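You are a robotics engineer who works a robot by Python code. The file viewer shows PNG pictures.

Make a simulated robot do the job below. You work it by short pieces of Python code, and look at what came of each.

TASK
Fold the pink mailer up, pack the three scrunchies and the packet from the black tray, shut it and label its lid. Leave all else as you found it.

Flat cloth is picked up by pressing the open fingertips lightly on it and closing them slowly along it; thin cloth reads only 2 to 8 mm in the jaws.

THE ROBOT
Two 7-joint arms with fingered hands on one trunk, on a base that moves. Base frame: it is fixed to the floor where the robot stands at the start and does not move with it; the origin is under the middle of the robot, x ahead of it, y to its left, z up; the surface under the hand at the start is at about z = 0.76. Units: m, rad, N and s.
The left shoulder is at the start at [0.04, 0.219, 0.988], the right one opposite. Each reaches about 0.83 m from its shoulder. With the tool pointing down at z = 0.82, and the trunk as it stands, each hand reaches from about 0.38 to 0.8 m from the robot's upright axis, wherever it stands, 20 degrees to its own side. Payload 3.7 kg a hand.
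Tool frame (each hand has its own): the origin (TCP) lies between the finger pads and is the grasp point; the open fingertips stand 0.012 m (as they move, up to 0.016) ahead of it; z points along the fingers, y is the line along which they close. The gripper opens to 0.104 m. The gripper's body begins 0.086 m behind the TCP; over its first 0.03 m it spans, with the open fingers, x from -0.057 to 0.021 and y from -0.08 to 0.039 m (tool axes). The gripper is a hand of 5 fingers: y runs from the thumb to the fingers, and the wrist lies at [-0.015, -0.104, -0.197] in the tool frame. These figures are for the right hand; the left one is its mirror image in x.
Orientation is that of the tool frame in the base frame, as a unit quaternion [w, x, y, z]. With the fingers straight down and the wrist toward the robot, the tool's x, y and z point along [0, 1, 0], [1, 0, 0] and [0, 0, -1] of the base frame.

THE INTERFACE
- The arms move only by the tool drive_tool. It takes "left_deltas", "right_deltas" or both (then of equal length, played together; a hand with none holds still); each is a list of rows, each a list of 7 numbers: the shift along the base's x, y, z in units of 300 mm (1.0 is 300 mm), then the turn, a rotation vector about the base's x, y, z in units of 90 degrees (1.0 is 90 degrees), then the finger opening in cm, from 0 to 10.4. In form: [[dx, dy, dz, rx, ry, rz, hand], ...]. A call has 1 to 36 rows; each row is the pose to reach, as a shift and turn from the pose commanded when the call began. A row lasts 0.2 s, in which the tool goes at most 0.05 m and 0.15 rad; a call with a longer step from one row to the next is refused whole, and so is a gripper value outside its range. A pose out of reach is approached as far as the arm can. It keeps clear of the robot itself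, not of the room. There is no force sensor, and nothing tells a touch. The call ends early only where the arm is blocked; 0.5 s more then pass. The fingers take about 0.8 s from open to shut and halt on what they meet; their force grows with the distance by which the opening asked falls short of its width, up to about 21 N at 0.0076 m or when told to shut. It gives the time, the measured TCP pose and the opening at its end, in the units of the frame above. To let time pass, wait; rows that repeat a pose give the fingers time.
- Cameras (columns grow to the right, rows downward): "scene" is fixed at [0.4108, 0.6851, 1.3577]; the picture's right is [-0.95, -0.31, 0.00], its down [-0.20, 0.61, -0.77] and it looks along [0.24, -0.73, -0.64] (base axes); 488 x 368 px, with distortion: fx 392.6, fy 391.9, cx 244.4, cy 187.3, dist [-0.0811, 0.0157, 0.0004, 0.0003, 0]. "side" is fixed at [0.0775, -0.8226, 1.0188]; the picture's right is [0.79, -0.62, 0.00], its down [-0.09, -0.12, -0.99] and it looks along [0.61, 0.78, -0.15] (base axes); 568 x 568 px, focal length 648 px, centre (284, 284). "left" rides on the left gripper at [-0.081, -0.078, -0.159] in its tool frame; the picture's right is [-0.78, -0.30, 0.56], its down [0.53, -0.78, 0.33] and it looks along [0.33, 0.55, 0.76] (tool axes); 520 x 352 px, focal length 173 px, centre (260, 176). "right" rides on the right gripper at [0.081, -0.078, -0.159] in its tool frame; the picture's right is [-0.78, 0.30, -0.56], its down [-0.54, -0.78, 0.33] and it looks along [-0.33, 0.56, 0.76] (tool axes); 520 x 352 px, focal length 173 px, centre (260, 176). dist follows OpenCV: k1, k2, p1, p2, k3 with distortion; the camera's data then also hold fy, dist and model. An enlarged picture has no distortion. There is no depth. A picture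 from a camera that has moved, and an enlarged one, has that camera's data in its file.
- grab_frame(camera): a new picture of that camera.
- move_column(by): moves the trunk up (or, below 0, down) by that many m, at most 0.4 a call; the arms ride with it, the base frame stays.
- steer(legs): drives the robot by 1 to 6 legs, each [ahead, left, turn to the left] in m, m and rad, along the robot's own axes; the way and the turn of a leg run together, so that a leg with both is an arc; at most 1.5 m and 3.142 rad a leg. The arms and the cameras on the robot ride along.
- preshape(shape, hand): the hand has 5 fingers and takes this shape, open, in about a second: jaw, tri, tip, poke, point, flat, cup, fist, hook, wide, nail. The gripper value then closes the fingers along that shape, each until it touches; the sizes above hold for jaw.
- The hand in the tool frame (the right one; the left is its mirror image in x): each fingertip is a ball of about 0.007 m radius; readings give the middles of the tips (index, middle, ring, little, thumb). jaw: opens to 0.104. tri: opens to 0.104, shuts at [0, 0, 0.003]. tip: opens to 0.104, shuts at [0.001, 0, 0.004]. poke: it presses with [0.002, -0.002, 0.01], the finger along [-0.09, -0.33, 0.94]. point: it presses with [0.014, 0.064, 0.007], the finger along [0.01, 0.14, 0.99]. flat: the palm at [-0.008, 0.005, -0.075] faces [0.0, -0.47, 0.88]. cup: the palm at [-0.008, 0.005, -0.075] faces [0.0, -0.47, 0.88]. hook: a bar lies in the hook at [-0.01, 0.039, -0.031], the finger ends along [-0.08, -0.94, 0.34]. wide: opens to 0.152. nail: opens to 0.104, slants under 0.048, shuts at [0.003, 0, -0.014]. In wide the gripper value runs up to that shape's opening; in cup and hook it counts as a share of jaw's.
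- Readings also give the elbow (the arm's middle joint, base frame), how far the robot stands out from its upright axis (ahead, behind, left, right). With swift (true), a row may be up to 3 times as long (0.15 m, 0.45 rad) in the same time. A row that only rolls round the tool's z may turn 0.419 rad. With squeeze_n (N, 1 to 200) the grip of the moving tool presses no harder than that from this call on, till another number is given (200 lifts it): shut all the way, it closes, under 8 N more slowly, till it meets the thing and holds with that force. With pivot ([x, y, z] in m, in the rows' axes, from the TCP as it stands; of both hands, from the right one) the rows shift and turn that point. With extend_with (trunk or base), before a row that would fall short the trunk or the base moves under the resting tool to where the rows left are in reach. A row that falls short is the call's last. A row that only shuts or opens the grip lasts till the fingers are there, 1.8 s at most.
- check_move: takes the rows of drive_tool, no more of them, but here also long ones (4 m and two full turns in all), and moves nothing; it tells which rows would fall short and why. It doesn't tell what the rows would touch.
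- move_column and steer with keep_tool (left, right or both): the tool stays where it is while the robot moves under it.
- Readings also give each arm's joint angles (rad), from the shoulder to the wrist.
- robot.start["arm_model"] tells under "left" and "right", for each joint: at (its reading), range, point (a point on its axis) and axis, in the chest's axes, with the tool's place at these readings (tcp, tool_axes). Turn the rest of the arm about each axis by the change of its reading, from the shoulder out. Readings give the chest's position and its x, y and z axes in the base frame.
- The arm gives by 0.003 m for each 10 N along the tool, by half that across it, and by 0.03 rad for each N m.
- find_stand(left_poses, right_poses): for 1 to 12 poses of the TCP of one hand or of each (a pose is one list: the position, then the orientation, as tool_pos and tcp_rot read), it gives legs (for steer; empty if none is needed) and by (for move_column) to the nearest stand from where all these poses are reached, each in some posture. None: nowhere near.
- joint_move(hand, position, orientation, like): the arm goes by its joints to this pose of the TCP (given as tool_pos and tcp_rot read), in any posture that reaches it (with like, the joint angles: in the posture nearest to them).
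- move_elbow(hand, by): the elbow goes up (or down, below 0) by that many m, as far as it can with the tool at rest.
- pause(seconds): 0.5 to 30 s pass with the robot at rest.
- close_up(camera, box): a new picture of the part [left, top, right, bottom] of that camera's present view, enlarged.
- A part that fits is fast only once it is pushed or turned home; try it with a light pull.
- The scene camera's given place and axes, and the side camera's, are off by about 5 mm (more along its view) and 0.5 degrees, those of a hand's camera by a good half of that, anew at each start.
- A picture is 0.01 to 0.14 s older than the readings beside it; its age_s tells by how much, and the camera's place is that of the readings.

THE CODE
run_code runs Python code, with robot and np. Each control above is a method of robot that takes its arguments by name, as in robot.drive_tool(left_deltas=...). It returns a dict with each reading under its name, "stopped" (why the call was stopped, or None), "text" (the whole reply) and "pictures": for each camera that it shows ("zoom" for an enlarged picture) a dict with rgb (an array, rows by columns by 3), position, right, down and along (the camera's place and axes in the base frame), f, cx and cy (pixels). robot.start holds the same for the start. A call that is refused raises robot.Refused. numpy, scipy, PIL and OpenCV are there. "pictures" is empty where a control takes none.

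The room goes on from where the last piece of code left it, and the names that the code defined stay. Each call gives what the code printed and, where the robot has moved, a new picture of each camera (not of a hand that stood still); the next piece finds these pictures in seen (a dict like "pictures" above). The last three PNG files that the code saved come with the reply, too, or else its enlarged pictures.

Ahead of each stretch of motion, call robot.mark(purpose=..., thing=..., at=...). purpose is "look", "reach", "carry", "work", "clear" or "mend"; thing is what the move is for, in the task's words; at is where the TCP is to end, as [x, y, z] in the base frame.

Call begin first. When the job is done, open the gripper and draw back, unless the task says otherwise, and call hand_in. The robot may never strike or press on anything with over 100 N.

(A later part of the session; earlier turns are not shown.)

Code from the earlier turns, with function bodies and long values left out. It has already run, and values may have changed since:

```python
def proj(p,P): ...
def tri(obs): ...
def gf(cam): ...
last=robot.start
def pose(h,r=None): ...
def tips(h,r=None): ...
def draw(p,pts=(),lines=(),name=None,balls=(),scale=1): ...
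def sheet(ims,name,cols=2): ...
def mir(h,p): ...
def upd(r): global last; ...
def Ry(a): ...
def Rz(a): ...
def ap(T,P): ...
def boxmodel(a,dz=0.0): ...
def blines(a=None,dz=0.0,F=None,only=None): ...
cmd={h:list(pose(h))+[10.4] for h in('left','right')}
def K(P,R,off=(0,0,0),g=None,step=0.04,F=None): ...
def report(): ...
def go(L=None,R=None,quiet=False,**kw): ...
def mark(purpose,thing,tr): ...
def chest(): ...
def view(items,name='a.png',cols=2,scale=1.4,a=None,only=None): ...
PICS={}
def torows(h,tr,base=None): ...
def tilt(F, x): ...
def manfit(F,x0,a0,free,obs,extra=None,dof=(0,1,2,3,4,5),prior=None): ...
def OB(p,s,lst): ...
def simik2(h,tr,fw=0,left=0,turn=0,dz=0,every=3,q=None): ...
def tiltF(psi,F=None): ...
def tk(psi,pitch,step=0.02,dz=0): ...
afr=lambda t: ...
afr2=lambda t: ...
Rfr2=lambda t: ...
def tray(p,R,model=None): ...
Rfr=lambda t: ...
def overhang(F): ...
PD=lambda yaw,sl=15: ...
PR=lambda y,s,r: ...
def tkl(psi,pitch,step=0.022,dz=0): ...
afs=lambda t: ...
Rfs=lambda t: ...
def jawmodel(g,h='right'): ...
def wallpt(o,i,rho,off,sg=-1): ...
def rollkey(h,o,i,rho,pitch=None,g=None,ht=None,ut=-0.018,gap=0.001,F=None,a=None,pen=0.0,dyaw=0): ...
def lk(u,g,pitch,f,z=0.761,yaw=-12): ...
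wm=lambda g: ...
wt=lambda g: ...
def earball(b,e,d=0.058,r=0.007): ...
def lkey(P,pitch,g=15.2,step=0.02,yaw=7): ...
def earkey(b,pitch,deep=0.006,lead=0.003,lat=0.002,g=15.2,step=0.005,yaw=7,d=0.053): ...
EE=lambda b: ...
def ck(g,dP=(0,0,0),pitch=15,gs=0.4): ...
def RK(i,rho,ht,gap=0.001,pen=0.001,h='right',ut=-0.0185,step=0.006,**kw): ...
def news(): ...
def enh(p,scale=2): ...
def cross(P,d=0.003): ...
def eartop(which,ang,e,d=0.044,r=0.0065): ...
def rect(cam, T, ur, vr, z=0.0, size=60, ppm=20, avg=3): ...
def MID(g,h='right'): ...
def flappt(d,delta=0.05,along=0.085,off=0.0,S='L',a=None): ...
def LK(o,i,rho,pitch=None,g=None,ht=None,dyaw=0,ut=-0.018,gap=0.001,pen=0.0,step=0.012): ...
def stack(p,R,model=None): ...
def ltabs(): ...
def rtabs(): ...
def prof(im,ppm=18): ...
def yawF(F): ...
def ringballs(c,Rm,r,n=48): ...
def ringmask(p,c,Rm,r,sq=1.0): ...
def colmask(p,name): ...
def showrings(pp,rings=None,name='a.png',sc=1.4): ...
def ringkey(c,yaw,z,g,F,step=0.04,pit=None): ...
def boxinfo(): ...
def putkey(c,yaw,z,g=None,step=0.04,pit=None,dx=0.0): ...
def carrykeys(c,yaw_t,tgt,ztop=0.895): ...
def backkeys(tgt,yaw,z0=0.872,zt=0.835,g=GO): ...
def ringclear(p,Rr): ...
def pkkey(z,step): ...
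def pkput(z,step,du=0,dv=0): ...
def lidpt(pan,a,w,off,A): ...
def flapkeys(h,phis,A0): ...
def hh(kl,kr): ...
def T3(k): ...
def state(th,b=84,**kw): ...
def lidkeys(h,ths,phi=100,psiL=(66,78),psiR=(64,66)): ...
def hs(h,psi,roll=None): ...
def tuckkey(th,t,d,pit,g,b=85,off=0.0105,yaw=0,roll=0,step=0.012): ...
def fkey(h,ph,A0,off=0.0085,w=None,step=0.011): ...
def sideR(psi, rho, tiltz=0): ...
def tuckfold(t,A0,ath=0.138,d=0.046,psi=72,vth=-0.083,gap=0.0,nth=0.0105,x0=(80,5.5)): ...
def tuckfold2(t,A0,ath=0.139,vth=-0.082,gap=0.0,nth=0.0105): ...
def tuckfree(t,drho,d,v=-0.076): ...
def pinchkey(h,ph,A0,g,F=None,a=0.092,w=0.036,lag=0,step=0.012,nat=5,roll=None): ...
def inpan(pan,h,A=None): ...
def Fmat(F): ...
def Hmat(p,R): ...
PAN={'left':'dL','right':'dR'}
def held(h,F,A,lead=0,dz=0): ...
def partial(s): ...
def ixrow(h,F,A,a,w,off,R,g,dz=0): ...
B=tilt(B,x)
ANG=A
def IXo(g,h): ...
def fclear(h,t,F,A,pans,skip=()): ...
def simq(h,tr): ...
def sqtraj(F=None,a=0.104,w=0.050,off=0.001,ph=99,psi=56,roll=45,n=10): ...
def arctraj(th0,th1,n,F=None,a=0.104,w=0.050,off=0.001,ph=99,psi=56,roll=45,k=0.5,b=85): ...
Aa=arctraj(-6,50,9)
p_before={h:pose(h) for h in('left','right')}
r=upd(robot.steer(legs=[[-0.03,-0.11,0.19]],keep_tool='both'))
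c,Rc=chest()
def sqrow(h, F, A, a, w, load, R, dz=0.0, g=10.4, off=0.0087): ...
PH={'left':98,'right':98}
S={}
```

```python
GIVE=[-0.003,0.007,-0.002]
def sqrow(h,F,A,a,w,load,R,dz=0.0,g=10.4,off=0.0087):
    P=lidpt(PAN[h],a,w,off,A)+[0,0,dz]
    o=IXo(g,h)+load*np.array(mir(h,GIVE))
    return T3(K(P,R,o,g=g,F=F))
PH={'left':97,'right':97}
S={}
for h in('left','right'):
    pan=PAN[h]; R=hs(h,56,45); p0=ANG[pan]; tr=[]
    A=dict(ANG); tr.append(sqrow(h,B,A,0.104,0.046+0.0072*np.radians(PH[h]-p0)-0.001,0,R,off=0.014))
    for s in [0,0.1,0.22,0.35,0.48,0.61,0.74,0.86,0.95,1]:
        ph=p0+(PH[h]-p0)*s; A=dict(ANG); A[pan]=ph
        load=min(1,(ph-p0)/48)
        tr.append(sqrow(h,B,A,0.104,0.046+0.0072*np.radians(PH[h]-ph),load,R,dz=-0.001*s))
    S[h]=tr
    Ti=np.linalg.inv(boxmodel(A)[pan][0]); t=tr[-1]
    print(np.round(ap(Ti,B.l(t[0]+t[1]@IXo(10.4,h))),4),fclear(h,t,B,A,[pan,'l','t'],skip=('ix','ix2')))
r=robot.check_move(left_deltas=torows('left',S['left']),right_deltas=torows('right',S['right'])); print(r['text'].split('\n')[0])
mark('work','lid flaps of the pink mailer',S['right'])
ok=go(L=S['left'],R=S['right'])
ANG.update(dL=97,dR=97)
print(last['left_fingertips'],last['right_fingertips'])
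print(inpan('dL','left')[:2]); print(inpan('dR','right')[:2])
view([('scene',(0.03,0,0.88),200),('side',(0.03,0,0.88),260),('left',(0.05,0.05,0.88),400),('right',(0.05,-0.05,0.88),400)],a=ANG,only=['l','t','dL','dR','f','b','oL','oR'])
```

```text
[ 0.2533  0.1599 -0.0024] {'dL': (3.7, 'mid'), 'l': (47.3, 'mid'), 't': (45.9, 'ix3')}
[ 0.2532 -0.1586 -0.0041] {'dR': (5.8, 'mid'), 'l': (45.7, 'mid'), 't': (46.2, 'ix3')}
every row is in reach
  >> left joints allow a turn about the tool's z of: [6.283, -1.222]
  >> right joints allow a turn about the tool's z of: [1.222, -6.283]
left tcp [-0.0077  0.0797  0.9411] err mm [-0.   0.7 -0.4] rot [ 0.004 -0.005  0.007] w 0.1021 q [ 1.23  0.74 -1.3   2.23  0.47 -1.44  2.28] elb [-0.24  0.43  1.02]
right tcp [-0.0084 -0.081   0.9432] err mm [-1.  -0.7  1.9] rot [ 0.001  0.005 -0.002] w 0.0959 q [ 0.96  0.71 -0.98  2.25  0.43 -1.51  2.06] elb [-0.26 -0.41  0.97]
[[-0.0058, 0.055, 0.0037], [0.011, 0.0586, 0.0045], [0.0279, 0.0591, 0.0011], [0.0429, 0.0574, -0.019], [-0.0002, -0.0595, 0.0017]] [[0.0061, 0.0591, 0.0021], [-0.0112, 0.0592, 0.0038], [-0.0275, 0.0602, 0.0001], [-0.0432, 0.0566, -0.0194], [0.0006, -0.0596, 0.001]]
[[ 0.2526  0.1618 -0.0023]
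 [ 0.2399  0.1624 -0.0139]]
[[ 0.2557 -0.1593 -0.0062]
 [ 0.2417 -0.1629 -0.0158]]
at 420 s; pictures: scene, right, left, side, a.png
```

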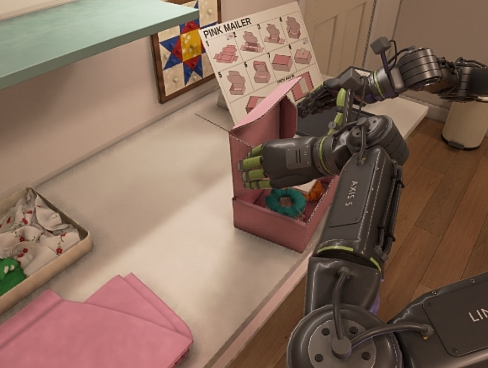

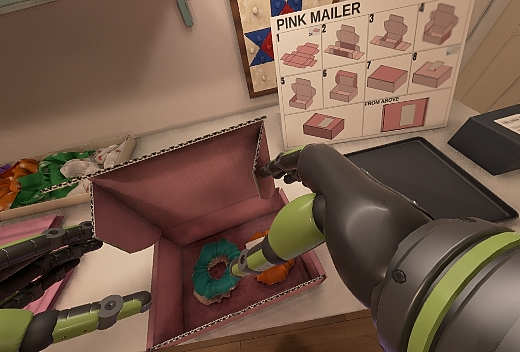

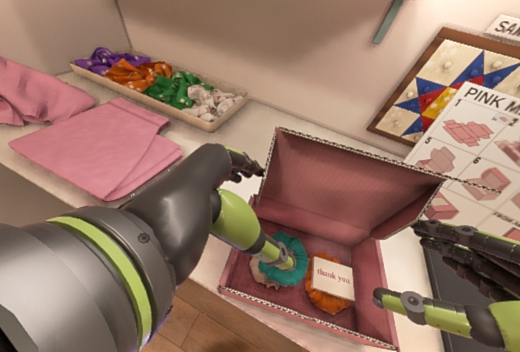

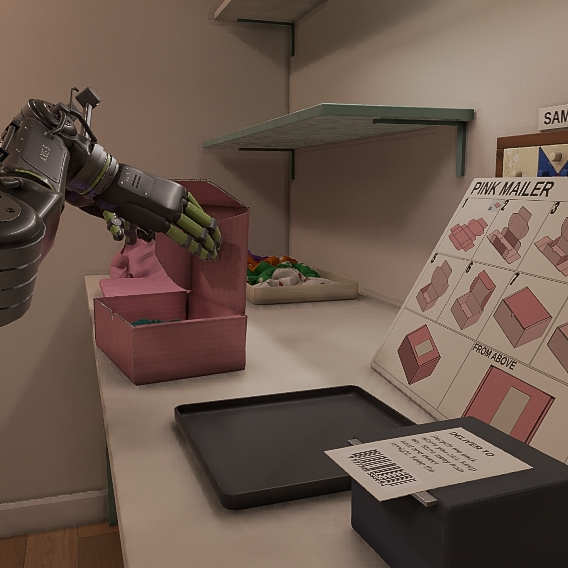

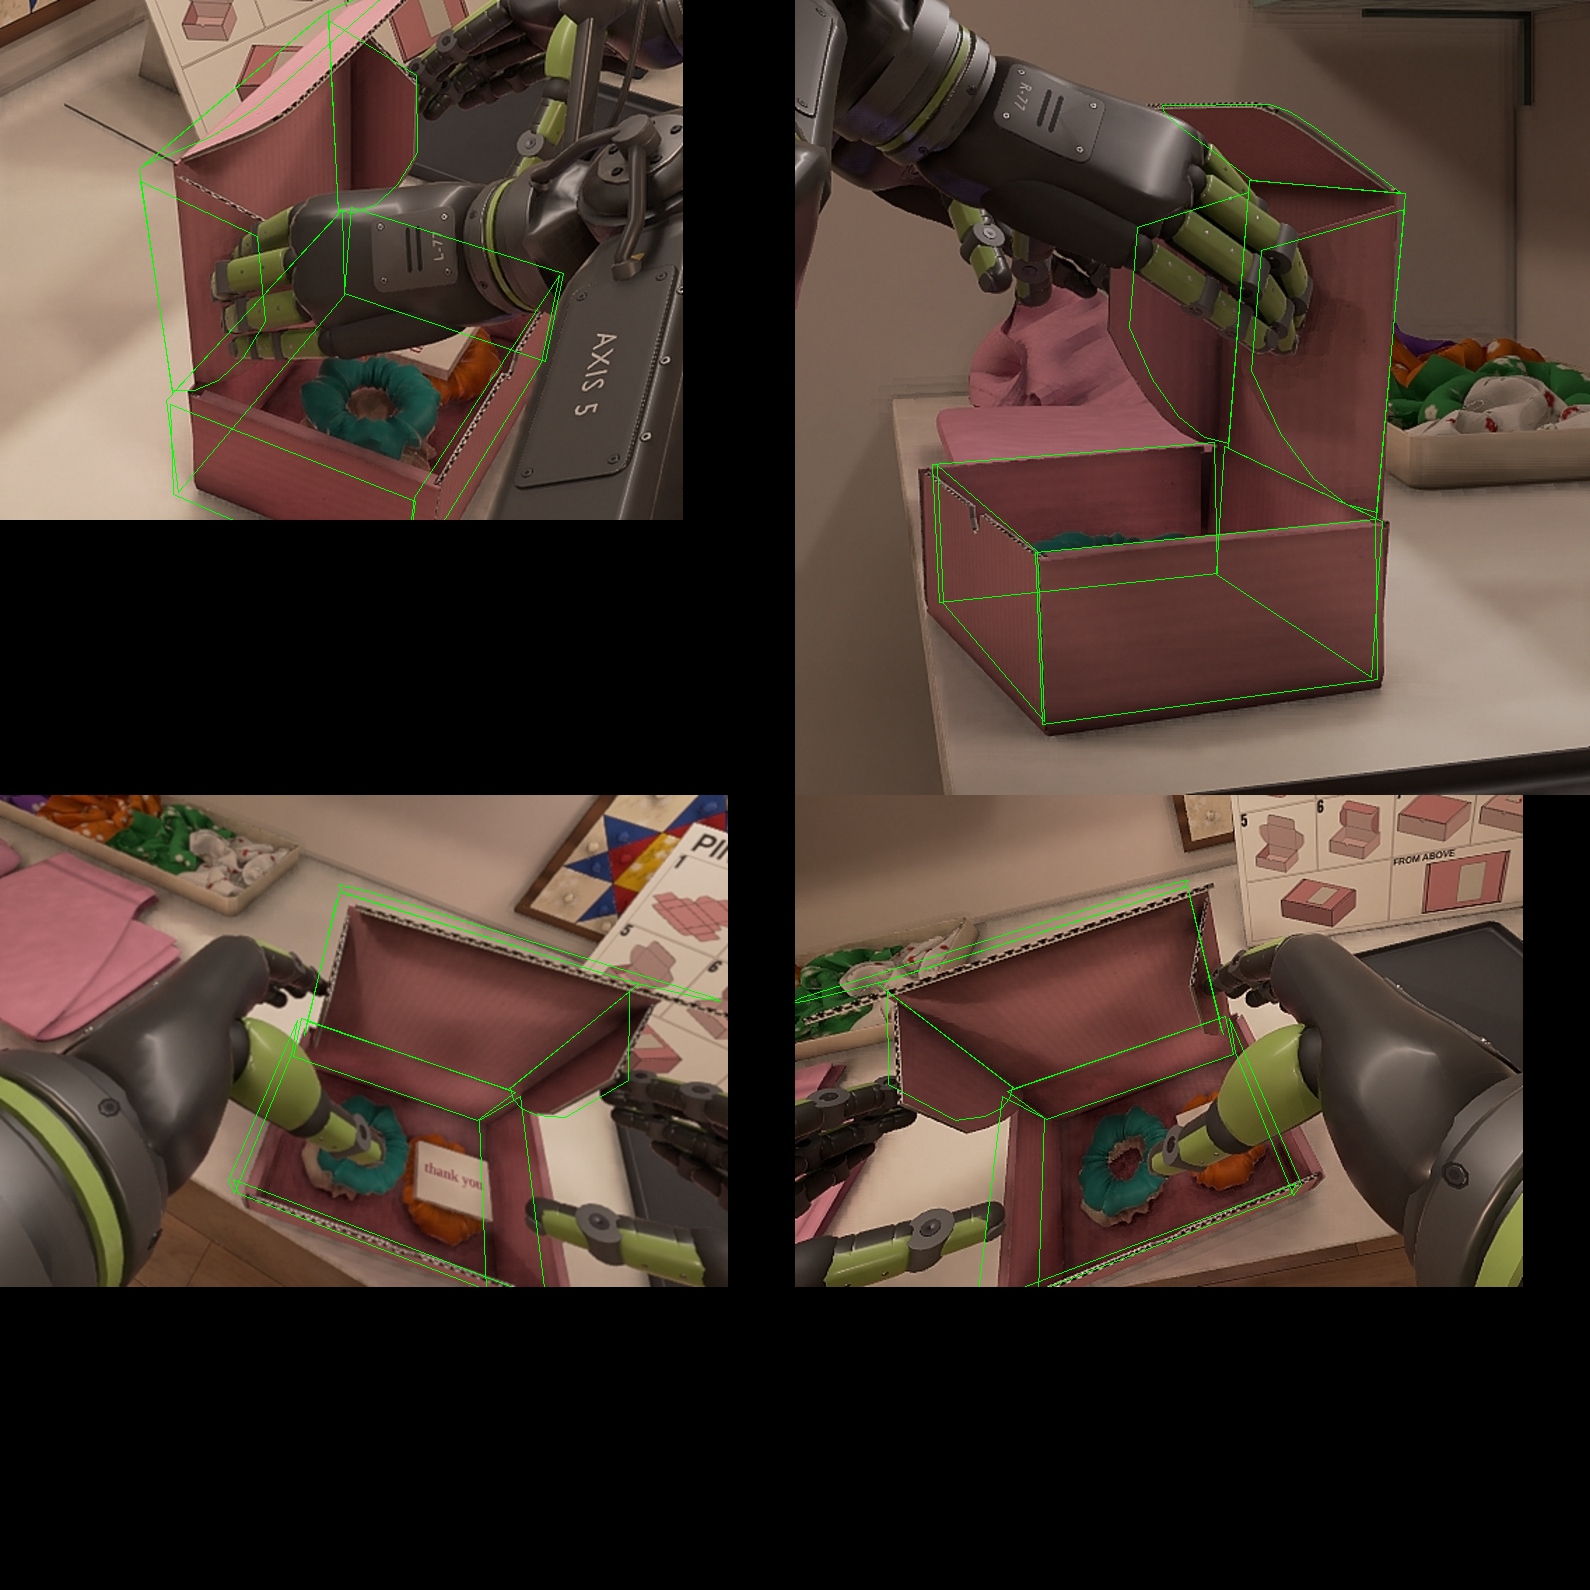

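```python
obs=OB(PICS[1],1.4,[((253,733),'oR',(-.0776,-.1195)),((245,558),'oR',(-.0776,-.195)),((585,686),'oR',(.0776,-.1195)),((128,468),'oL',(-.0776,.195)),((607,193),'l',(.300,-.1093)),((313,330),'dL',(.215,.1735))])
obs+=OB(PICS[0],1.4,[((176,163),'l',(.300,.1093)),((194,386),'l',(.150,.1093)),((199,488),'oL',(.0776,.1195)),((437,490),'oL',(-.0776,.195)),((420,64),'dR',(.269,-.1735))])
obs+=OB(PICS[3],1.4,[((105,305),'dL',(.269,.1735)),((172,337),'dL',(.215,.1735)),((524,382),'oR',(-.0776,-.195))])
obs+=OB(PICS[2],1.4,[((243,400),'oL',(-.0776,.195))])
x,A=manfit(B,[-0.005,-0.012,0,0,0,1],dict(ANG),['l','dR','dL'],obs,dof=(0,1,5),prior={'dL':100,'dR':100})
Bold=B; B=tilt(B,x); ANG=A; boxinfo()
print(inpan('dL','left')[:2]); print(inpan('dR','right')[:2])
view([('scene',(0.03,0,0.88),200),('side',(0.03,0,0.88),260),('left',(0.05,-0.02,0.88),280),('right',(0.05,0.02,0.88),280)],a=ANG,only=['l','t','dL','dR','f','b','oL','oR'])
```

```text
x [-0.0045 -0.0134  0.      0.      0.      1.7197] {'l': 0.3, 'dR': 102.0, 'dL': 92.7} res mm [ 0.4  0.7  0.9  0.9  2.  -0.2 -0.2  1.2  0.9  0.5  3.9  1.4 -3.6  1.4 -0.1  0.9 -3.   0.3  2.  -0.8  4.3  6.4 -1.2 -0.8 -0.9 -0.8  2.1  1.   0.2
  3.6]
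box [-0.0191 -0.0605  0.7615] 12.7 margins [0.044, 0.003]
[[ 0.2547  0.1504 -0.0098]
 [ 0.2421  0.1519 -0.0214]]
[[ 0.2572 -0.1567  0.0022]
 [ 0.2433 -0.16   -0.0077]]
at 423 s; pictures: a.png
```

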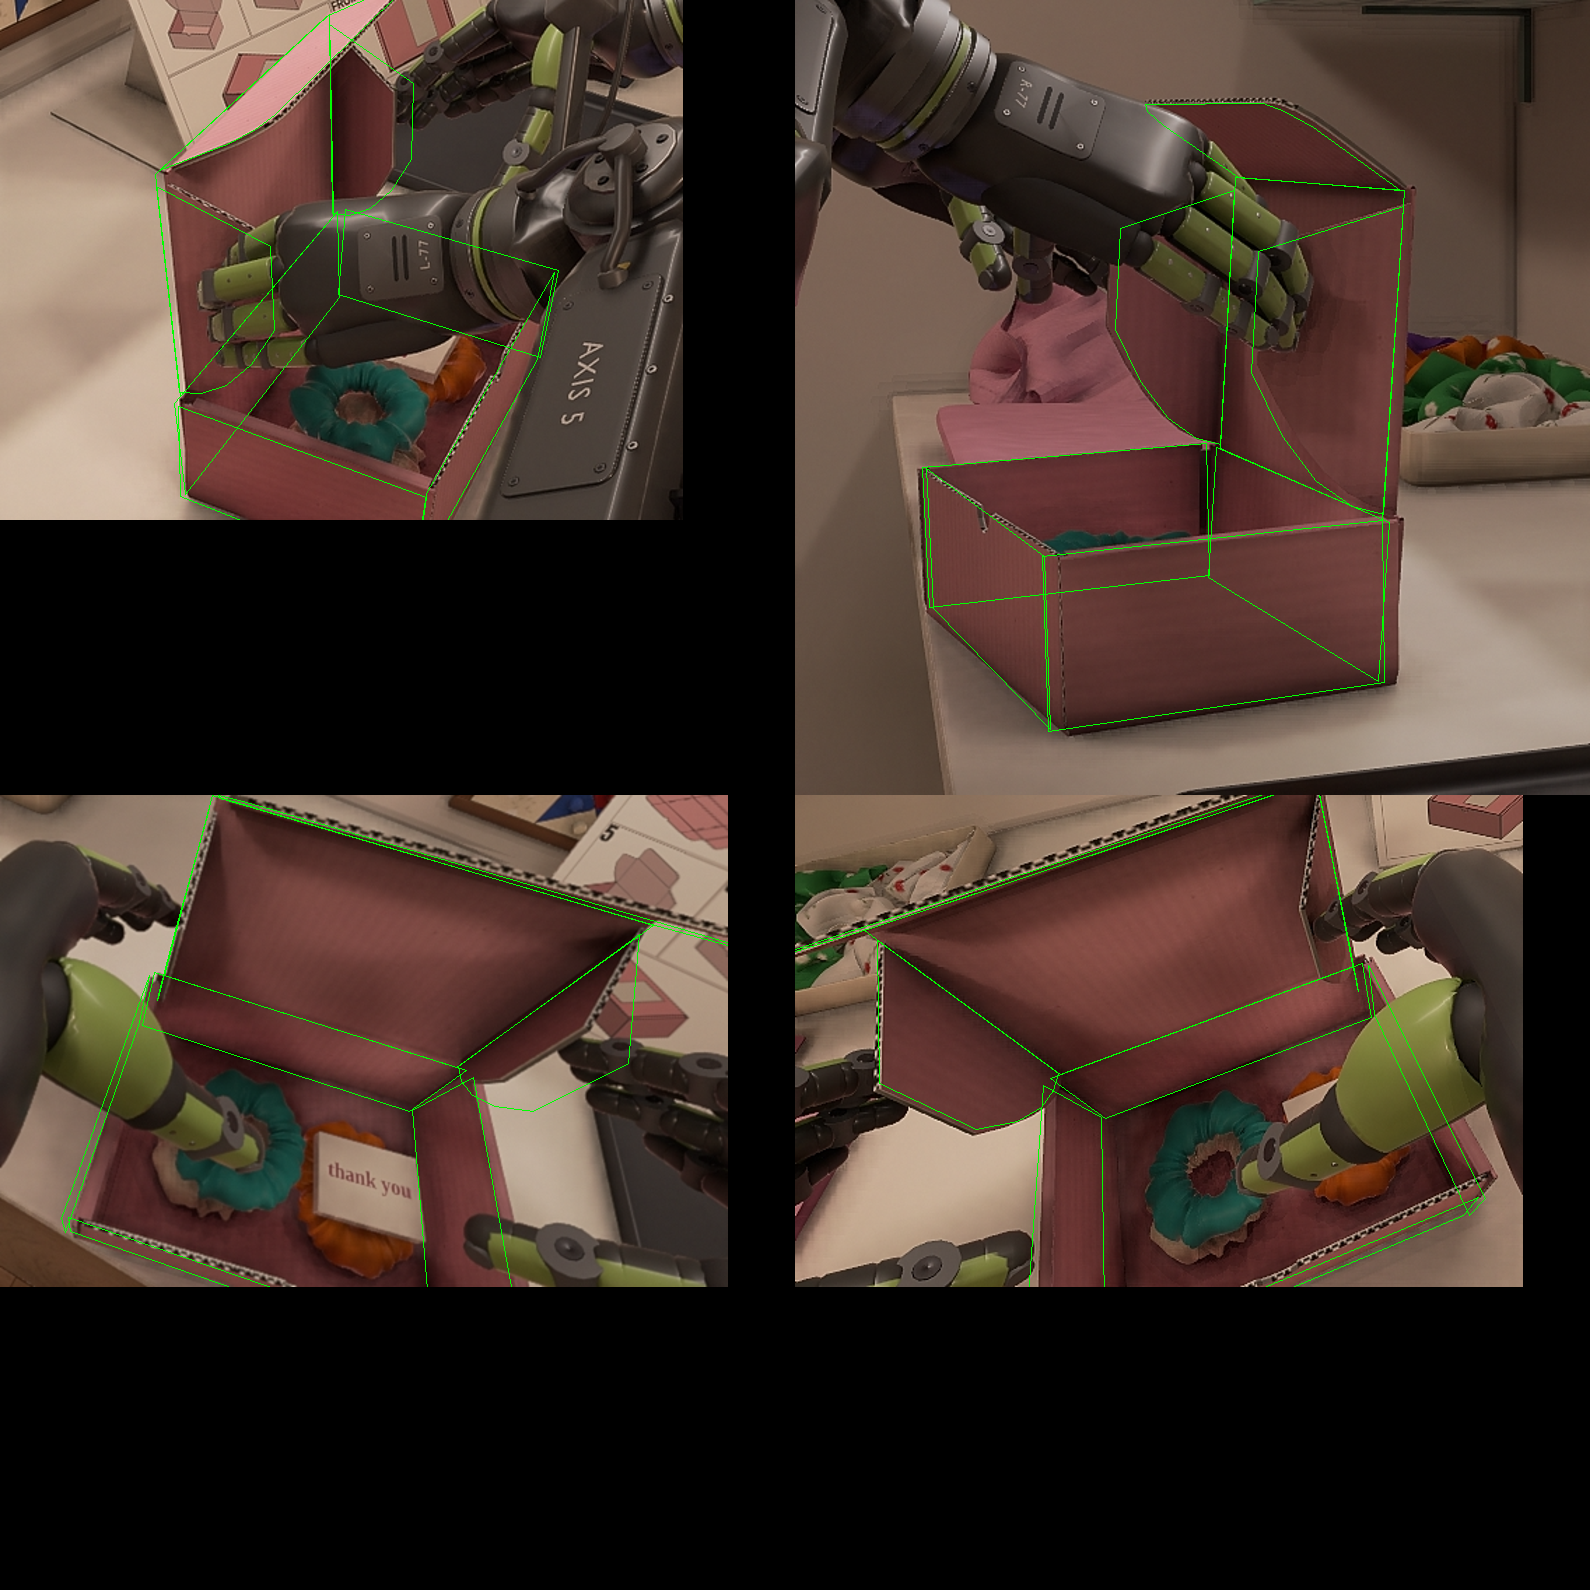

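```python
obs=OB(PICS[1],1.4,[((271,733),'oR',(-.0776,-.1195)),((265,553),'oR',(-.0776,-.195)),((599,684),'oR',(.0776,-.1195)),((604,519),'oR',(.0776,-.195)),((126,468),'oL',(-.0776,.195)),((616,188),'l',(.300,-.1093)),((313,330),'dL',(.215,.1735))])
obs+=OB(PICS[0],1.4,[((163,174),'l',(.300,.1093)),((185,393),'l',(.150,.1093)),((188,495),'oL',(.0776,.1195)),((428,492),'oL',(-.0776,.195)),((393,88),'dR',(.269,-.1735)),((395,172),'dR',(.215,-.1735)),((350,46),'dR',(.293,-.1093))])
obs+=OB(PICS[3],1.4,[((87,180),'dL',(.269,.1735)),((84,295),'dL',(.215,.1735)),((510,113),'dR',(.215,-.1735)),((698,382),'oR',(-.0776,-.195))])
obs+=OB(PICS[2],1.4,[((588,233),'dR',(.215,-.1735))])
x,A=manfit(B,[0.002,-0.002,0,0,0,1.5],dict(ANG,dR=118),['l','dR','dL'],obs,dof=(0,1,5),prior={'dL':100,'dR':100})
B=tilt(B,x); ANG=A; boxinfo()
print(inpan('dL','left')[:2]); print(inpan('dR','right')[:2])
print(B.l(tips('left')[0]),B.l(tips('right')[0]))
sheet([draw(PICS[i],lines=blines(ANG,only=['l','t','dL','dR','f','b','oL','oR']),balls=[(tips(h)[0],0.007) for h in PAN],scale=1.4) for i in range(4)],'a.png',2)
```

```text
x [ 0.0014 -0.0112  0.      0.      0.     -0.4995] {'l': -5.6, 'dR': 116.5, 'dL': 57.5} res mm [ -4.    2.2  -4.3   3.6   0.8   2.2  -2.2   3.    5.5   1.   16.4   3.5  15.8  -7.7 -13.1  -8.2   0.9  -5.8  -0.9  -7.1   1.   -4.7  -6.2  -9.3
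  -3.  -13.7 -22.2 -20.  -22.7  31.6  24.    9.2  19.3  30.1   5.6   6.6 -32.2  28.1]
box [-0.0152 -0.0711  0.7615] 12.2 margins [0.046, 0.007]
[[0.2494 0.1658 0.0129]
 [0.2366 0.1726 0.0037]]
[[ 0.2517 -0.1712 -0.0046]
 [ 0.2374 -0.1705 -0.0143]]
[0.047  0.1287 0.9429] [ 0.0447 -0.0858  0.9458]
at 423 s; pictures: a.png
```

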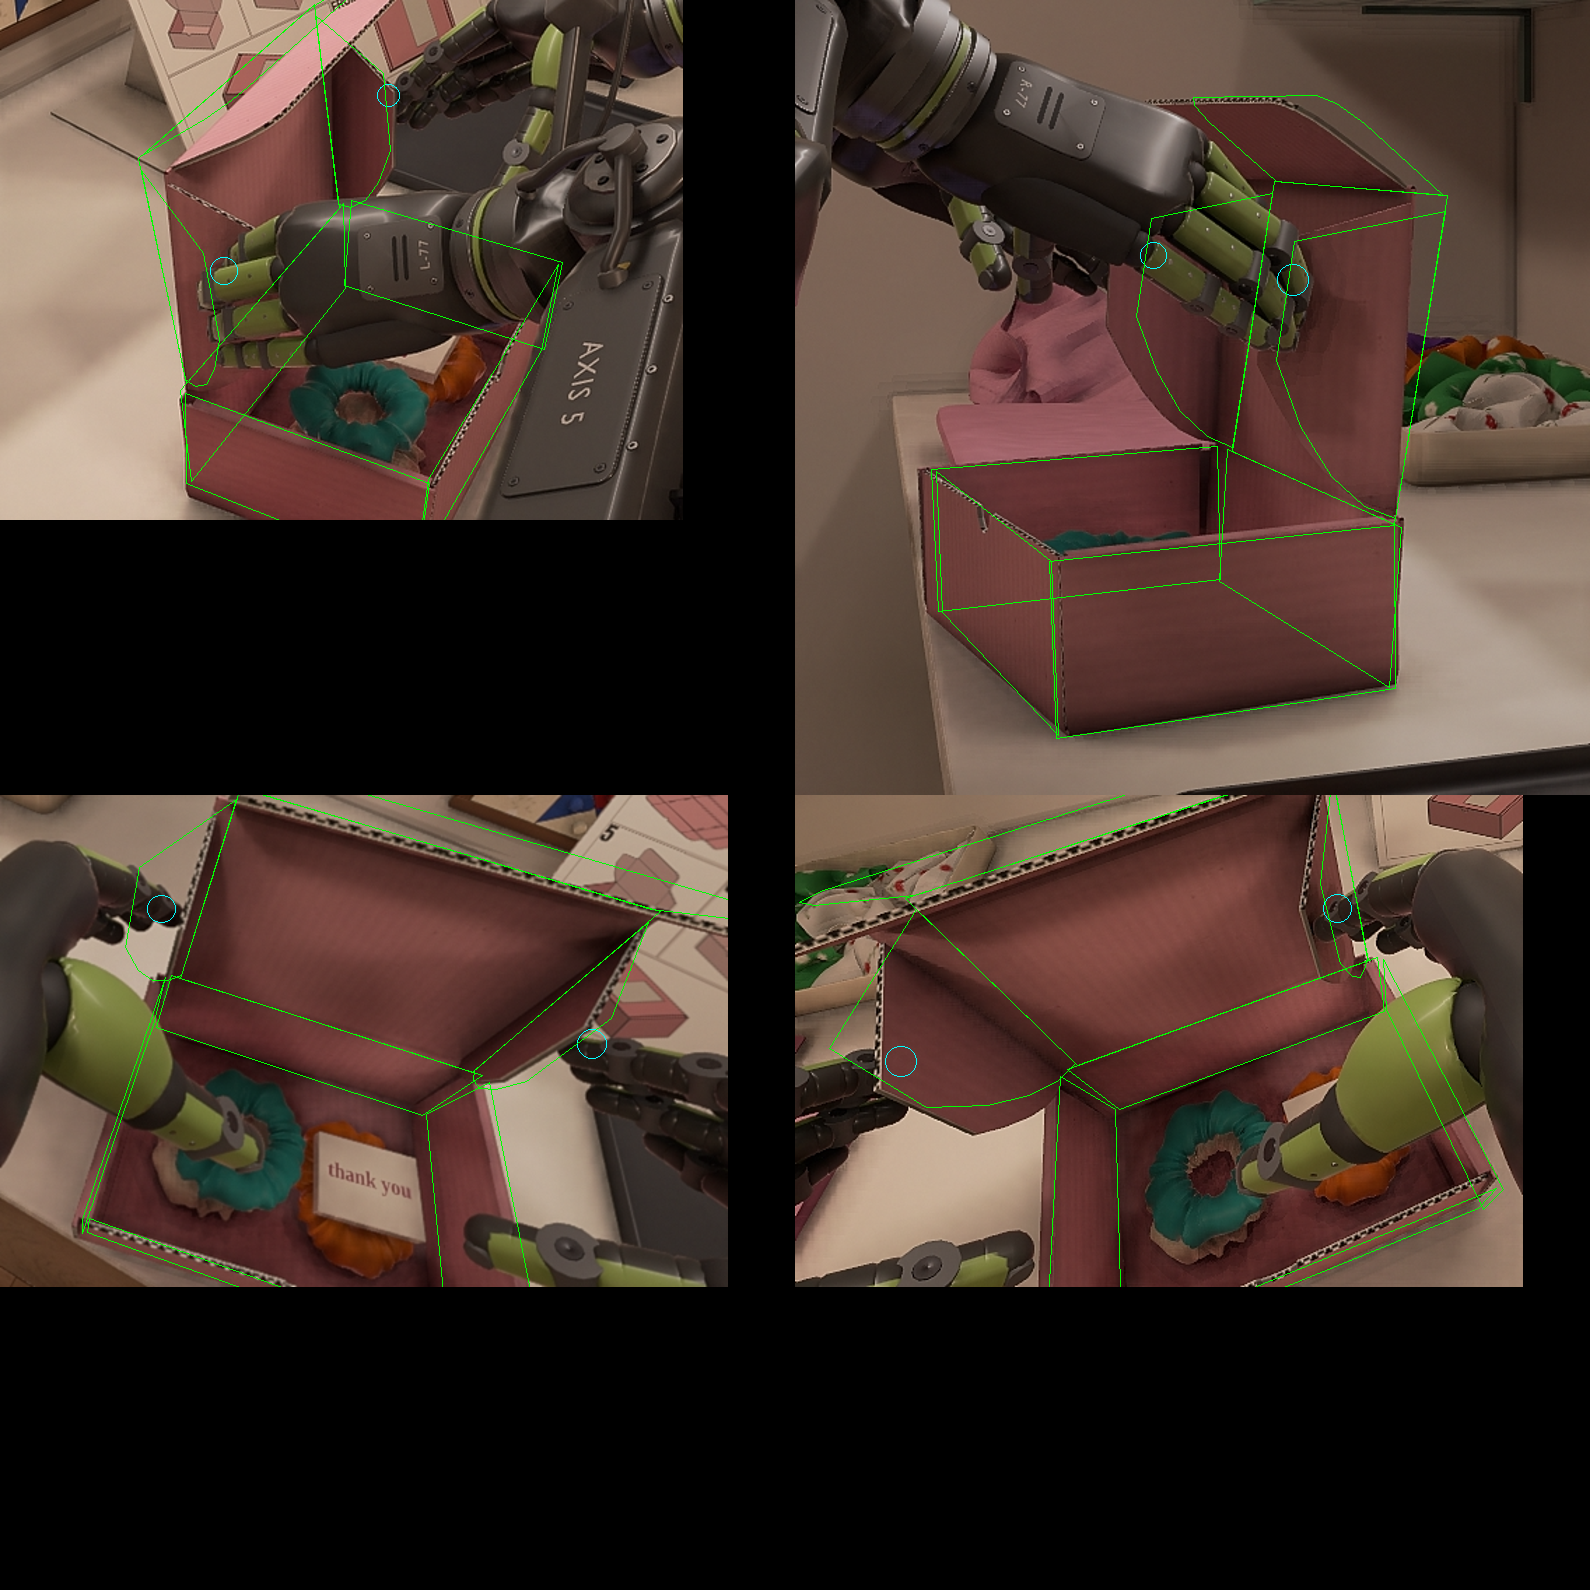

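```python
obs=OB(PICS[1],1.4,[((271,733),'oR',(-.0776,-.1195)),((265,553),'oR',(-.0776,-.195)),((599,684),'oR',(.0776,-.1195)),((604,519),'oR',(.0776,-.195)),((126,468),'oL',(-.0776,.195)),((616,188),'l',(.300,-.1093)),((313,330),'dL',(.215,.1735))])
obs+=OB(PICS[0],1.4,[((165,174),'l',(.300,.1093)),((185,393),'l',(.150,.1093)),((188,495),'oL',(.0776,.1195)),((428,492),'oL',(-.0776,.195)),((393,88),'dR',(.269,-.1735)),((395,172),'dR',(.215,-.1735))])
obs+=OB(PICS[3],1.4,[((84,293),'dL',(.269,.1735)),((180,338),'dL',(.215,.1735)),((510,113),'dR',(.269,-.1735)),((526,182),'dR',(.215,-.1735)),((698,382),'oR',(-.0776,-.195))])
obs+=OB(PICS[2],1.4,[((588,233),'dR',(.269,-.1735))])
x,A=manfit(B,[0.002,0.01,0,0,0,1.5],dict(ANG,dR=118,dL=92,l=0),['l','dR','dL'],obs,dof=(0,1,5),prior={'dL':100,'dR':100})
B=tilt(B,x); ANG=A; boxinfo()
print(inpan('dL','left')[:2]); print(inpan('dR','right')[:2])
print(B.l(tips('left')[0]),B.l(tips('right')[0]))
X,e=tri([(PICS[2],np.array([574,1052-795])/1.4),(PICS[3],np.array([1329-795,922-795])/1.4)]); print(B.l(X),e,(X-pose('right')[0])@pose('right')[1], ap(np.linalg.inv(boxmodel(ANG)['dR'][0]),B.l(X)))
sheet([draw(PICS[i],lines=blines(ANG,only=['l','t','dL','dR','f','b','oL','oR']),balls=[(tips(h)[0],0.007) for h in PAN],scale=1.4) for i in range(4)],'a.png',2)
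```

```text
x [0.0005 0.0064 0.     0.     0.     2.197 ] {'l': 0.9, 'dR': 119.1, 'dL': 88.9} res mm [ 0.1  0.5 -0.1  2.4  1.5 -0.9 -1.5  0.8  0.7  0.8  1.1  1.2  1.8  0.4 -1.5 -0.1 -0.6  0.8 -1.9  0.2  3.5 -1.2 -2.1  1.6 -4.4 -3.3 -0.4  1.   0.5
  0.8  0.9  1.7  2.9  1.9 -0.4  2.4 -1.1  2.8]
box [-0.0161 -0.0648  0.7615] 14.4 margins [0.05, 0.002]
[[ 0.2552  0.1484 -0.0104]
 [ 0.2426  0.1504 -0.022 ]]
[[ 0.2573 -0.1602 -0.0106]
 [ 0.2434 -0.1609 -0.0211]]
[0.0512 0.1205 0.9429] [ 0.0407 -0.0938  0.9458]
[ 0.0372 -0.0876  0.9417] [0.0006384903596780373, 0.0006384903596780601] [0.0052 0.0526 0.007 ] [ 0.253  -0.166  -0.0067]
at 423 s; pictures: a.png
```

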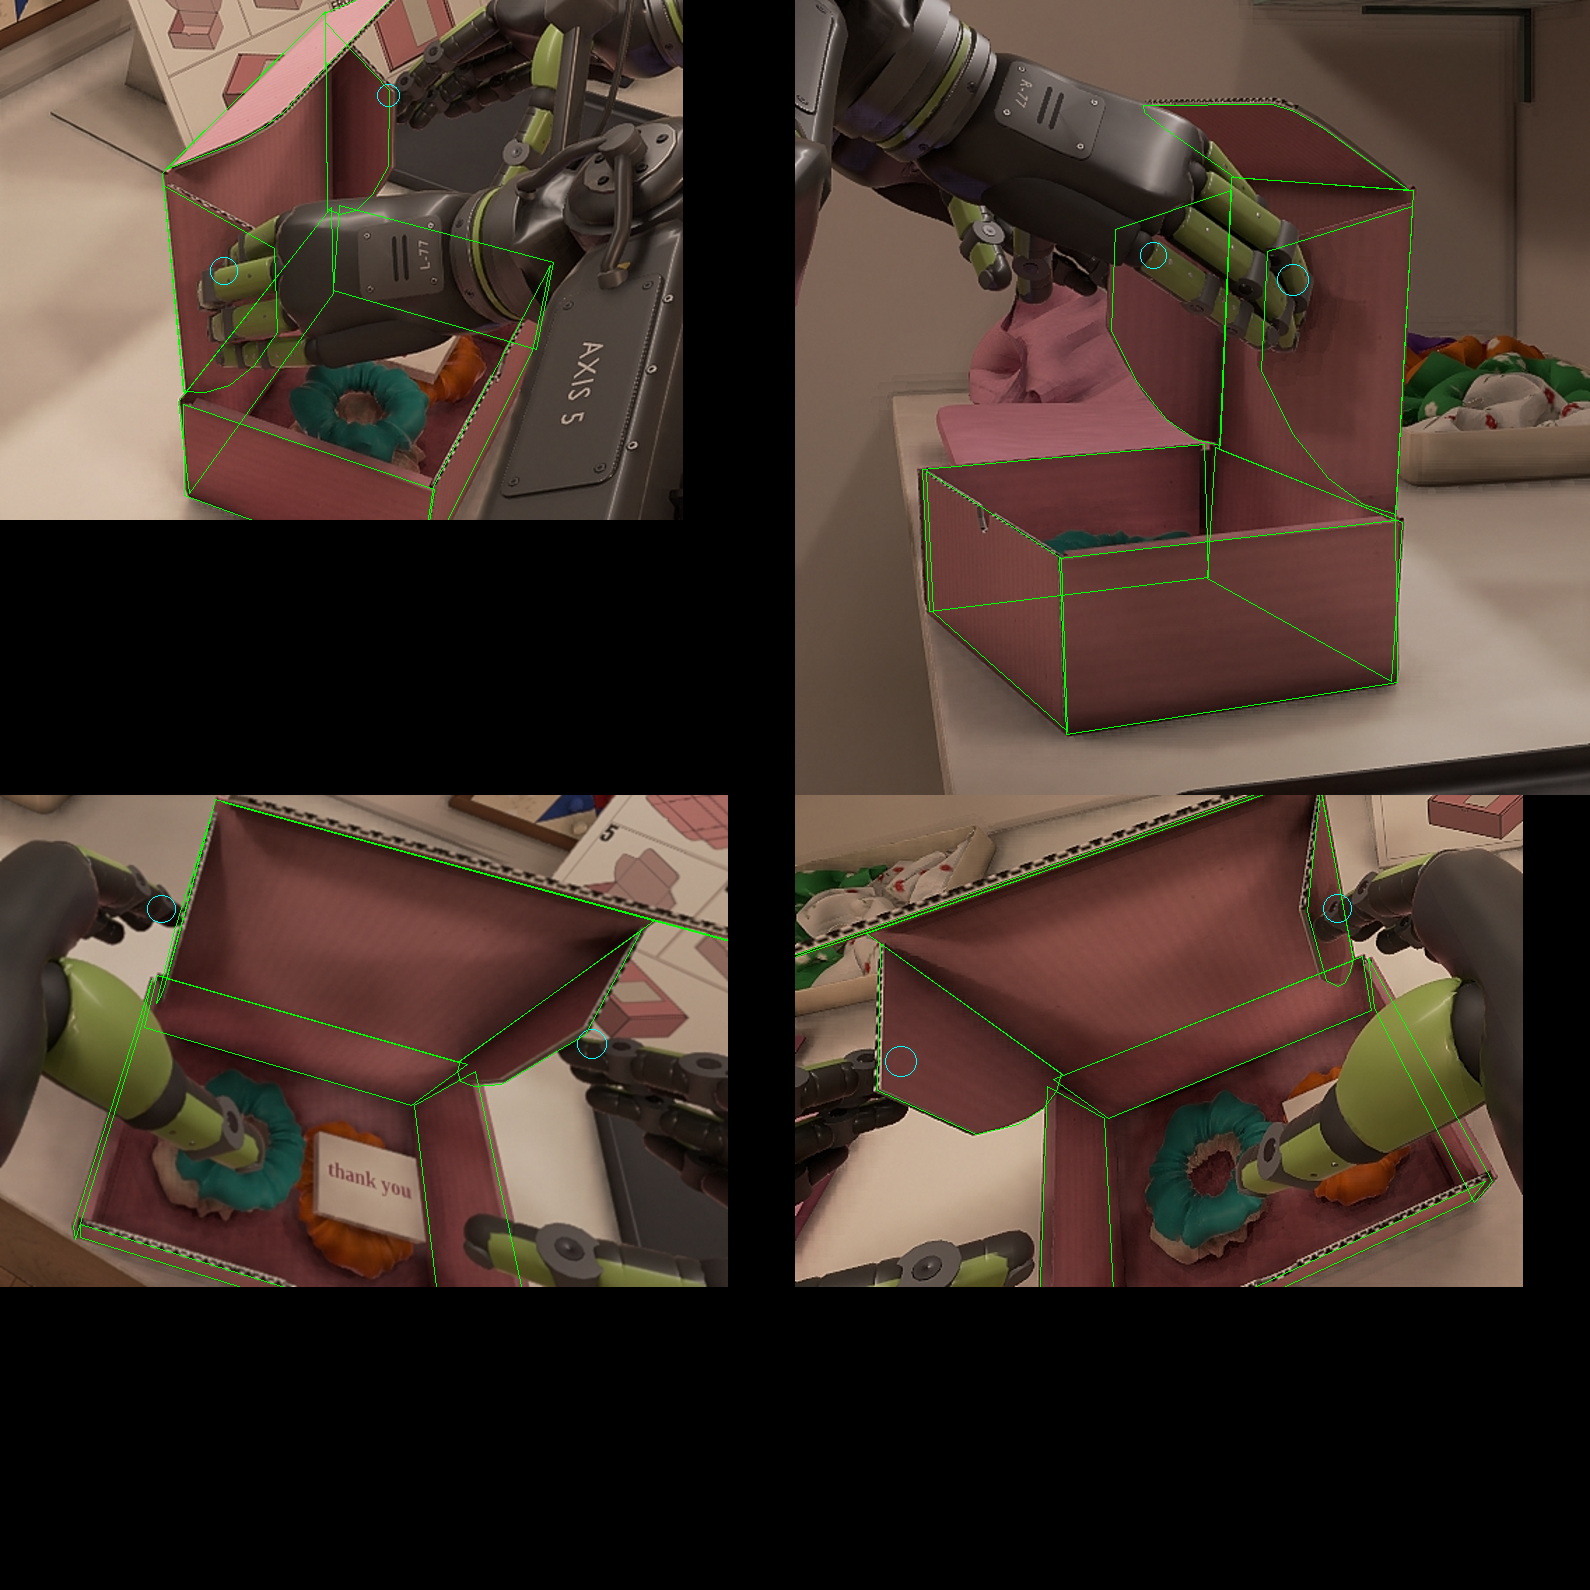

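```python
def arcrows(ths,k=0.0):
    out={'left':[],'right':[]}; AS=[]
    th0=ANG['b']+ANG['l']-90
    for th in ths:
        dR=np.interp(th,[14,45],[ANG['dR'],101]); dL=np.interp(th,[th0,8],[ANG['dL'],ANG['dL']+3.0])
        A=state(th,b=85,dL=dL,dR=dR); AS.append(A)
        dr=np.interp(th,[th0,12,50],[0,0.0025,0.0035])
        for h in out:
            pan=PAN[h]; o=IXo(10.4,h)
            p=ap(np.linalg.inv(boxmodel(ANG)[pan][0]),B.l(cmd[h][0]+cmd[h][1]@o))
            P=ap(boxmodel(A)[pan][0],p); H=ap(boxmodel(A)['l'][0],[0.150,P[1],0]); d=P-H; P=P-dr*d/np.linalg.norm(d)
            P[2]-=np.interp(th,[th0,3,30,45],[0,0.001,0.001,0])
            yaw=np.interp(th,[th0,10],[0,-5]) if h=='right' else np.interp(th,[th0,20],[0,3])
            R=Ry(-k*(th-th0))@Rz(yaw)@B.R.T@cmd[h][1]
            out[h].append(T3(K(P,R,o,g=10.4)))
    return out,AS
ths=[-2,1.5,6,11,16,21.5,27,32.5,38,43,47,49.5]
for k in(0,0.12):
    AR,AS=arcrows(ths,k); print('k',k)
    for i in(0,3,6,9,11):
        print(ths[i],hh(AR['left'][i],AR['right'][i]),fclear('left',AR['left'][i],B,AS[i],['oL','iL','t','f','dL'],('ix','ix2')),fclear('right',AR['right'][i],B,AS[i],['oR','iR','t','f','dR'],('ix','ix2')))
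    for h in AR:
        Q,E=simq(h,AR[h]); print(h,np.round(Q.max(0),2),np.round(Q.min(0),2),round(E,4))
def pinkfrac(p,P):
    uv=np.array([proj(p,x) for x in P]).round().astype(int); c=p['rgb'][uv[:,1],uv[:,0]].astype(float)
    return c
for ph in(125,115,108,100,90):
    P=[B.w(lidpt('dR',a,0.052,0,dict(ANG,dR=ph))) for a in(0.048,0.052,0.056)]
    print(ph,pinkfrac(PICS[2],P).tolist())
```

```text
k 0
-2 (71, 'th', 'th') {'oL': (77.8, 'ring'), 'iL': (79.7, 'ring'), 't': (45.4, 'ix3'), 'f': (94.7, 'th'), 'dL': (11.6, 'mid')} {'oR': (74.2, 'ring'), 'iR': (73.9, 'ring'), 't': (38.5, 'ix3'), 'f': (92.9, 'th'), 'dR': (10.9, 'mid')}
11 (60, 'th', 'th') {'oL': (65.0, 'ring'), 'iL': (67.1, 'ring'), 't': (41.3, 'ix3'), 'f': (79.2, 'th'), 'dL': (11.8, 'mid')} {'oR': (59.2, 'ring'), 'iR': (58.8, 'ring'), 't': (29.2, 'palm'), 'f': (76.2, 'th'), 'dR': (11.8, 'mid')}
27 (64, 'th', 'th') {'oL': (46.6, 'ring'), 'iL': (49.3, 'ring'), 't': (32.9, 'palm'), 'f': (62.5, 'th'), 'dL': (11.8, 'mid')} {'oR': (35.8, 'ring'), 'iR': (36.2, 'ring'), 't': (15.7, 'palm'), 'f': (52.4, 'lit'), 'dR': (12.3, 'mid')}
43 (73, 'th', 'th') {'oL': (25.7, 'ring'), 'iL': (29.8, 'ring'), 't': (26.8, 'th3'), 'f': (48.8, 'th'), 'dL': (11.8, 'mid')} {'oR': (10.0, 'ring'), 'iR': (13.3, 'ring'), 't': (13.1, 'palm'), 'f': (28.9, 'lit'), 'dR': (11.2, 'mid')}
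49.5 (74, 'th', 'th') {'oL': (17.4, 'mid'), 'iL': (20.0, 'mid'), 't': (20.2, 'th3'), 'f': (43.4, 'ring'), 'dL': (11.8, 'mid')} {'oR': (1.3, 'ring'), 'iR': (5.4, 'mid'), 't': (11.9, 'palm'), 'f': (23.0, 'lit'), 'dR': (11.0, 'mid')}
left [ 1.21  0.75 -1.28  2.4   0.46 -1.44  2.36] [ 0.89  0.7  -1.3   2.24  0.11 -1.62  2.28] 0.0
right [ 0.95  0.76 -0.99  2.42  0.4  -1.52  2.19] [ 0.63  0.66 -1.04  2.26  0.06 -1.64  2.07] 0.0
k 0.12
-2 (71, 'th', 'th') {'oL': (77.8, 'ring'), 'iL': (79.7, 'ring'), 't': (45.5, 'ix3'), 'f': (94.3, 'th'), 'dL': (11.6, 'mid')} {'oR': (74.1, 'ring'), 'iR': (73.9, 'ring'), 't': (38.6, 'ix3'), 'f': (92.5, 'th'), 'dR': (10.9, 'mid')}
11 (60, 'th', 'th') {'oL': (64.6, 'ring'), 'iL': (66.7, 'ring'), 't': (42.1, 'ix3'), 'f': (76.1, 'th'), 'dL': (11.8, 'mid')} {'oR': (58.7, 'ring'), 'iR': (58.3, 'ring'), 't': (31.3, 'ix3'), 'f': (73.3, 'th'), 'dR': (11.6, 'mid')}
27 (64, 'th', 'th') {'oL': (45.9, 'ring'), 'iL': (48.6, 'ring'), 't': (34.7, 'palm'), 'f': (56.2, 'th'), 'dL': (11.7, 'mid')} {'oR': (34.8, 'ring'), 'iR': (35.2, 'ring'), 't': (19.5, 'palm'), 'f': (51.4, 'lit'), 'dR': (12.1, 'mid')}
43 (73, 'th', 'th') {'oL': (24.7, 'ring'), 'iL': (28.9, 'ring'), 't': (30.5, 'palm'), 'f': (41.0, 'th'), 'dL': (11.8, 'mid')} {'oR': (8.6, 'ring'), 'iR': (12.1, 'ring'), 't': (15.8, 'palm'), 'f': (28.2, 'lit'), 'dR': (11.1, 'mid')}
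49.5 (74, 'th', 'th') {'oL': (16.8, 'mid'), 'iL': (19.5, 'mid'), 't': (26.5, 'th3'), 'f': (37.2, 'th'), 'dL': (11.8, 'mid')} {'oR': (0.6, 'ring'), 'iR': (4.7, 'mid'), 't': (13.9, 'palm'), 'f': (23.4, 'lit'), 'dR': (10.9, 'mid')}
left [ 1.21  0.75 -1.29  2.4   0.46 -1.44  2.36] [ 0.8   0.7  -1.34  2.24 -0.1  -1.6   2.28] 0.0
right [ 0.95  0.77 -0.99  2.42  0.39 -1.45  2.22] [ 0.53  0.67 -1.07  2.26 -0.15 -1.62  2.08] 0.0
125 [[71.0, 33.0, 30.0], [71.0, 34.0, 30.0], [73.0, 35.0, 32.0]]
115 [[192.0, 174.0, 156.0], [197.0, 180.0, 160.0], [66.0, 48.0, 35.0]]
108 [[192.0, 174.0, 157.0], [192.0, 174.0, 155.0], [191.0, 172.0, 154.0]]
100 [[190.0, 170.0, 151.0], [189.0, 171.0, 151.0], [189.0, 170.0, 151.0]]
90 [[187.0, 168.0, 148.0], [188.0, 168.0, 149.0], [184.0, 166.0, 145.0]]
at 423 s; pictures: none, as the robot has not moved
```

```python
ths=[-2,1.5,6,11,16,21.5,27,32.5,38,42.5,46,48]
AR,AS=arcrows(ths,0.05)
p=gf('left')
c=np.array([pinkfrac(p,[B.w(lidpt('dR',a,0.050,0,dict(ANG,dR=ph))) for a in(0.046,0.050)]) for ph in(104,97,90)])
print(c[:,:,1].tolist())
if (c[:,:,1]>120).mean()>0.8:
    mark('work','lid of the pink mailer',AR['right'])
    ok=go(L=AR['left'],R=AR['right'])
    ANG=dict(AS[-1])
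    print(last['left_fingertips'],last['right_fingertips'])
    print(inpan('dL','left')[:2]); print(inpan('dR','right')[:2])
view([('scene',(0.0,0,0.86),200),('side',(0.0,0,0.86),260),('left',(0.0,-0.02,0.84),400),('right',(0.0,0.02,0.84),400)],a=ANG,only=['l','t','dL','dR','f','b','oL','oR'])
```

```text
[[192.0, 191.0], [192.0, 190.0], [188.0, 188.0]]
  >> left joints allow a turn about the tool's z of: [1.571, -0.873]
  >> right joints allow a turn about the tool's z of: [1.047, -1.571]
left tcp [-0.0688  0.0924  0.8728] err mm [ 0.4 -0.1  0.3] rot [ 0.002  0.003 -0.005] w 0.1044 q [ 1.04  0.72 -1.48  2.4   0.1  -1.6   2.47] elb [-0.22  0.45  0.97]
right tcp [-0.0754 -0.0739  0.8614] err mm [-1.5 -0.4 -0.6] rot [-0.003  0.003  0.001] w 0.0974 q [ 0.71  0.81 -1.17  2.42  0.01 -1.52  2.28] elb [-0.33 -0.39  0.93]
[[-0.0061, 0.0573, 0.0028], [0.011, 0.0586, 0.0045], [0.0279, 0.0591, 0.0011], [0.0429, 0.0574, -0.019], [-0.0016, -0.0602, 0.0021]] [[0.0058, 0.0582, 0.0033], [-0.0112, 0.0592, 0.0038], [-0.0275, 0.0602, 0.0001], [-0.0432, 0.0566, -0.0194], [0.0004, -0.059, 0.0008]]
[[ 0.2526  0.1446 -0.0104]
 [ 0.2468  0.1572 -0.0207]]
[[ 0.2523 -0.1602 -0.0089]
 [ 0.2488 -0.172  -0.0207]]
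at 430 s; pictures: scene, right, left, side, a.png
```

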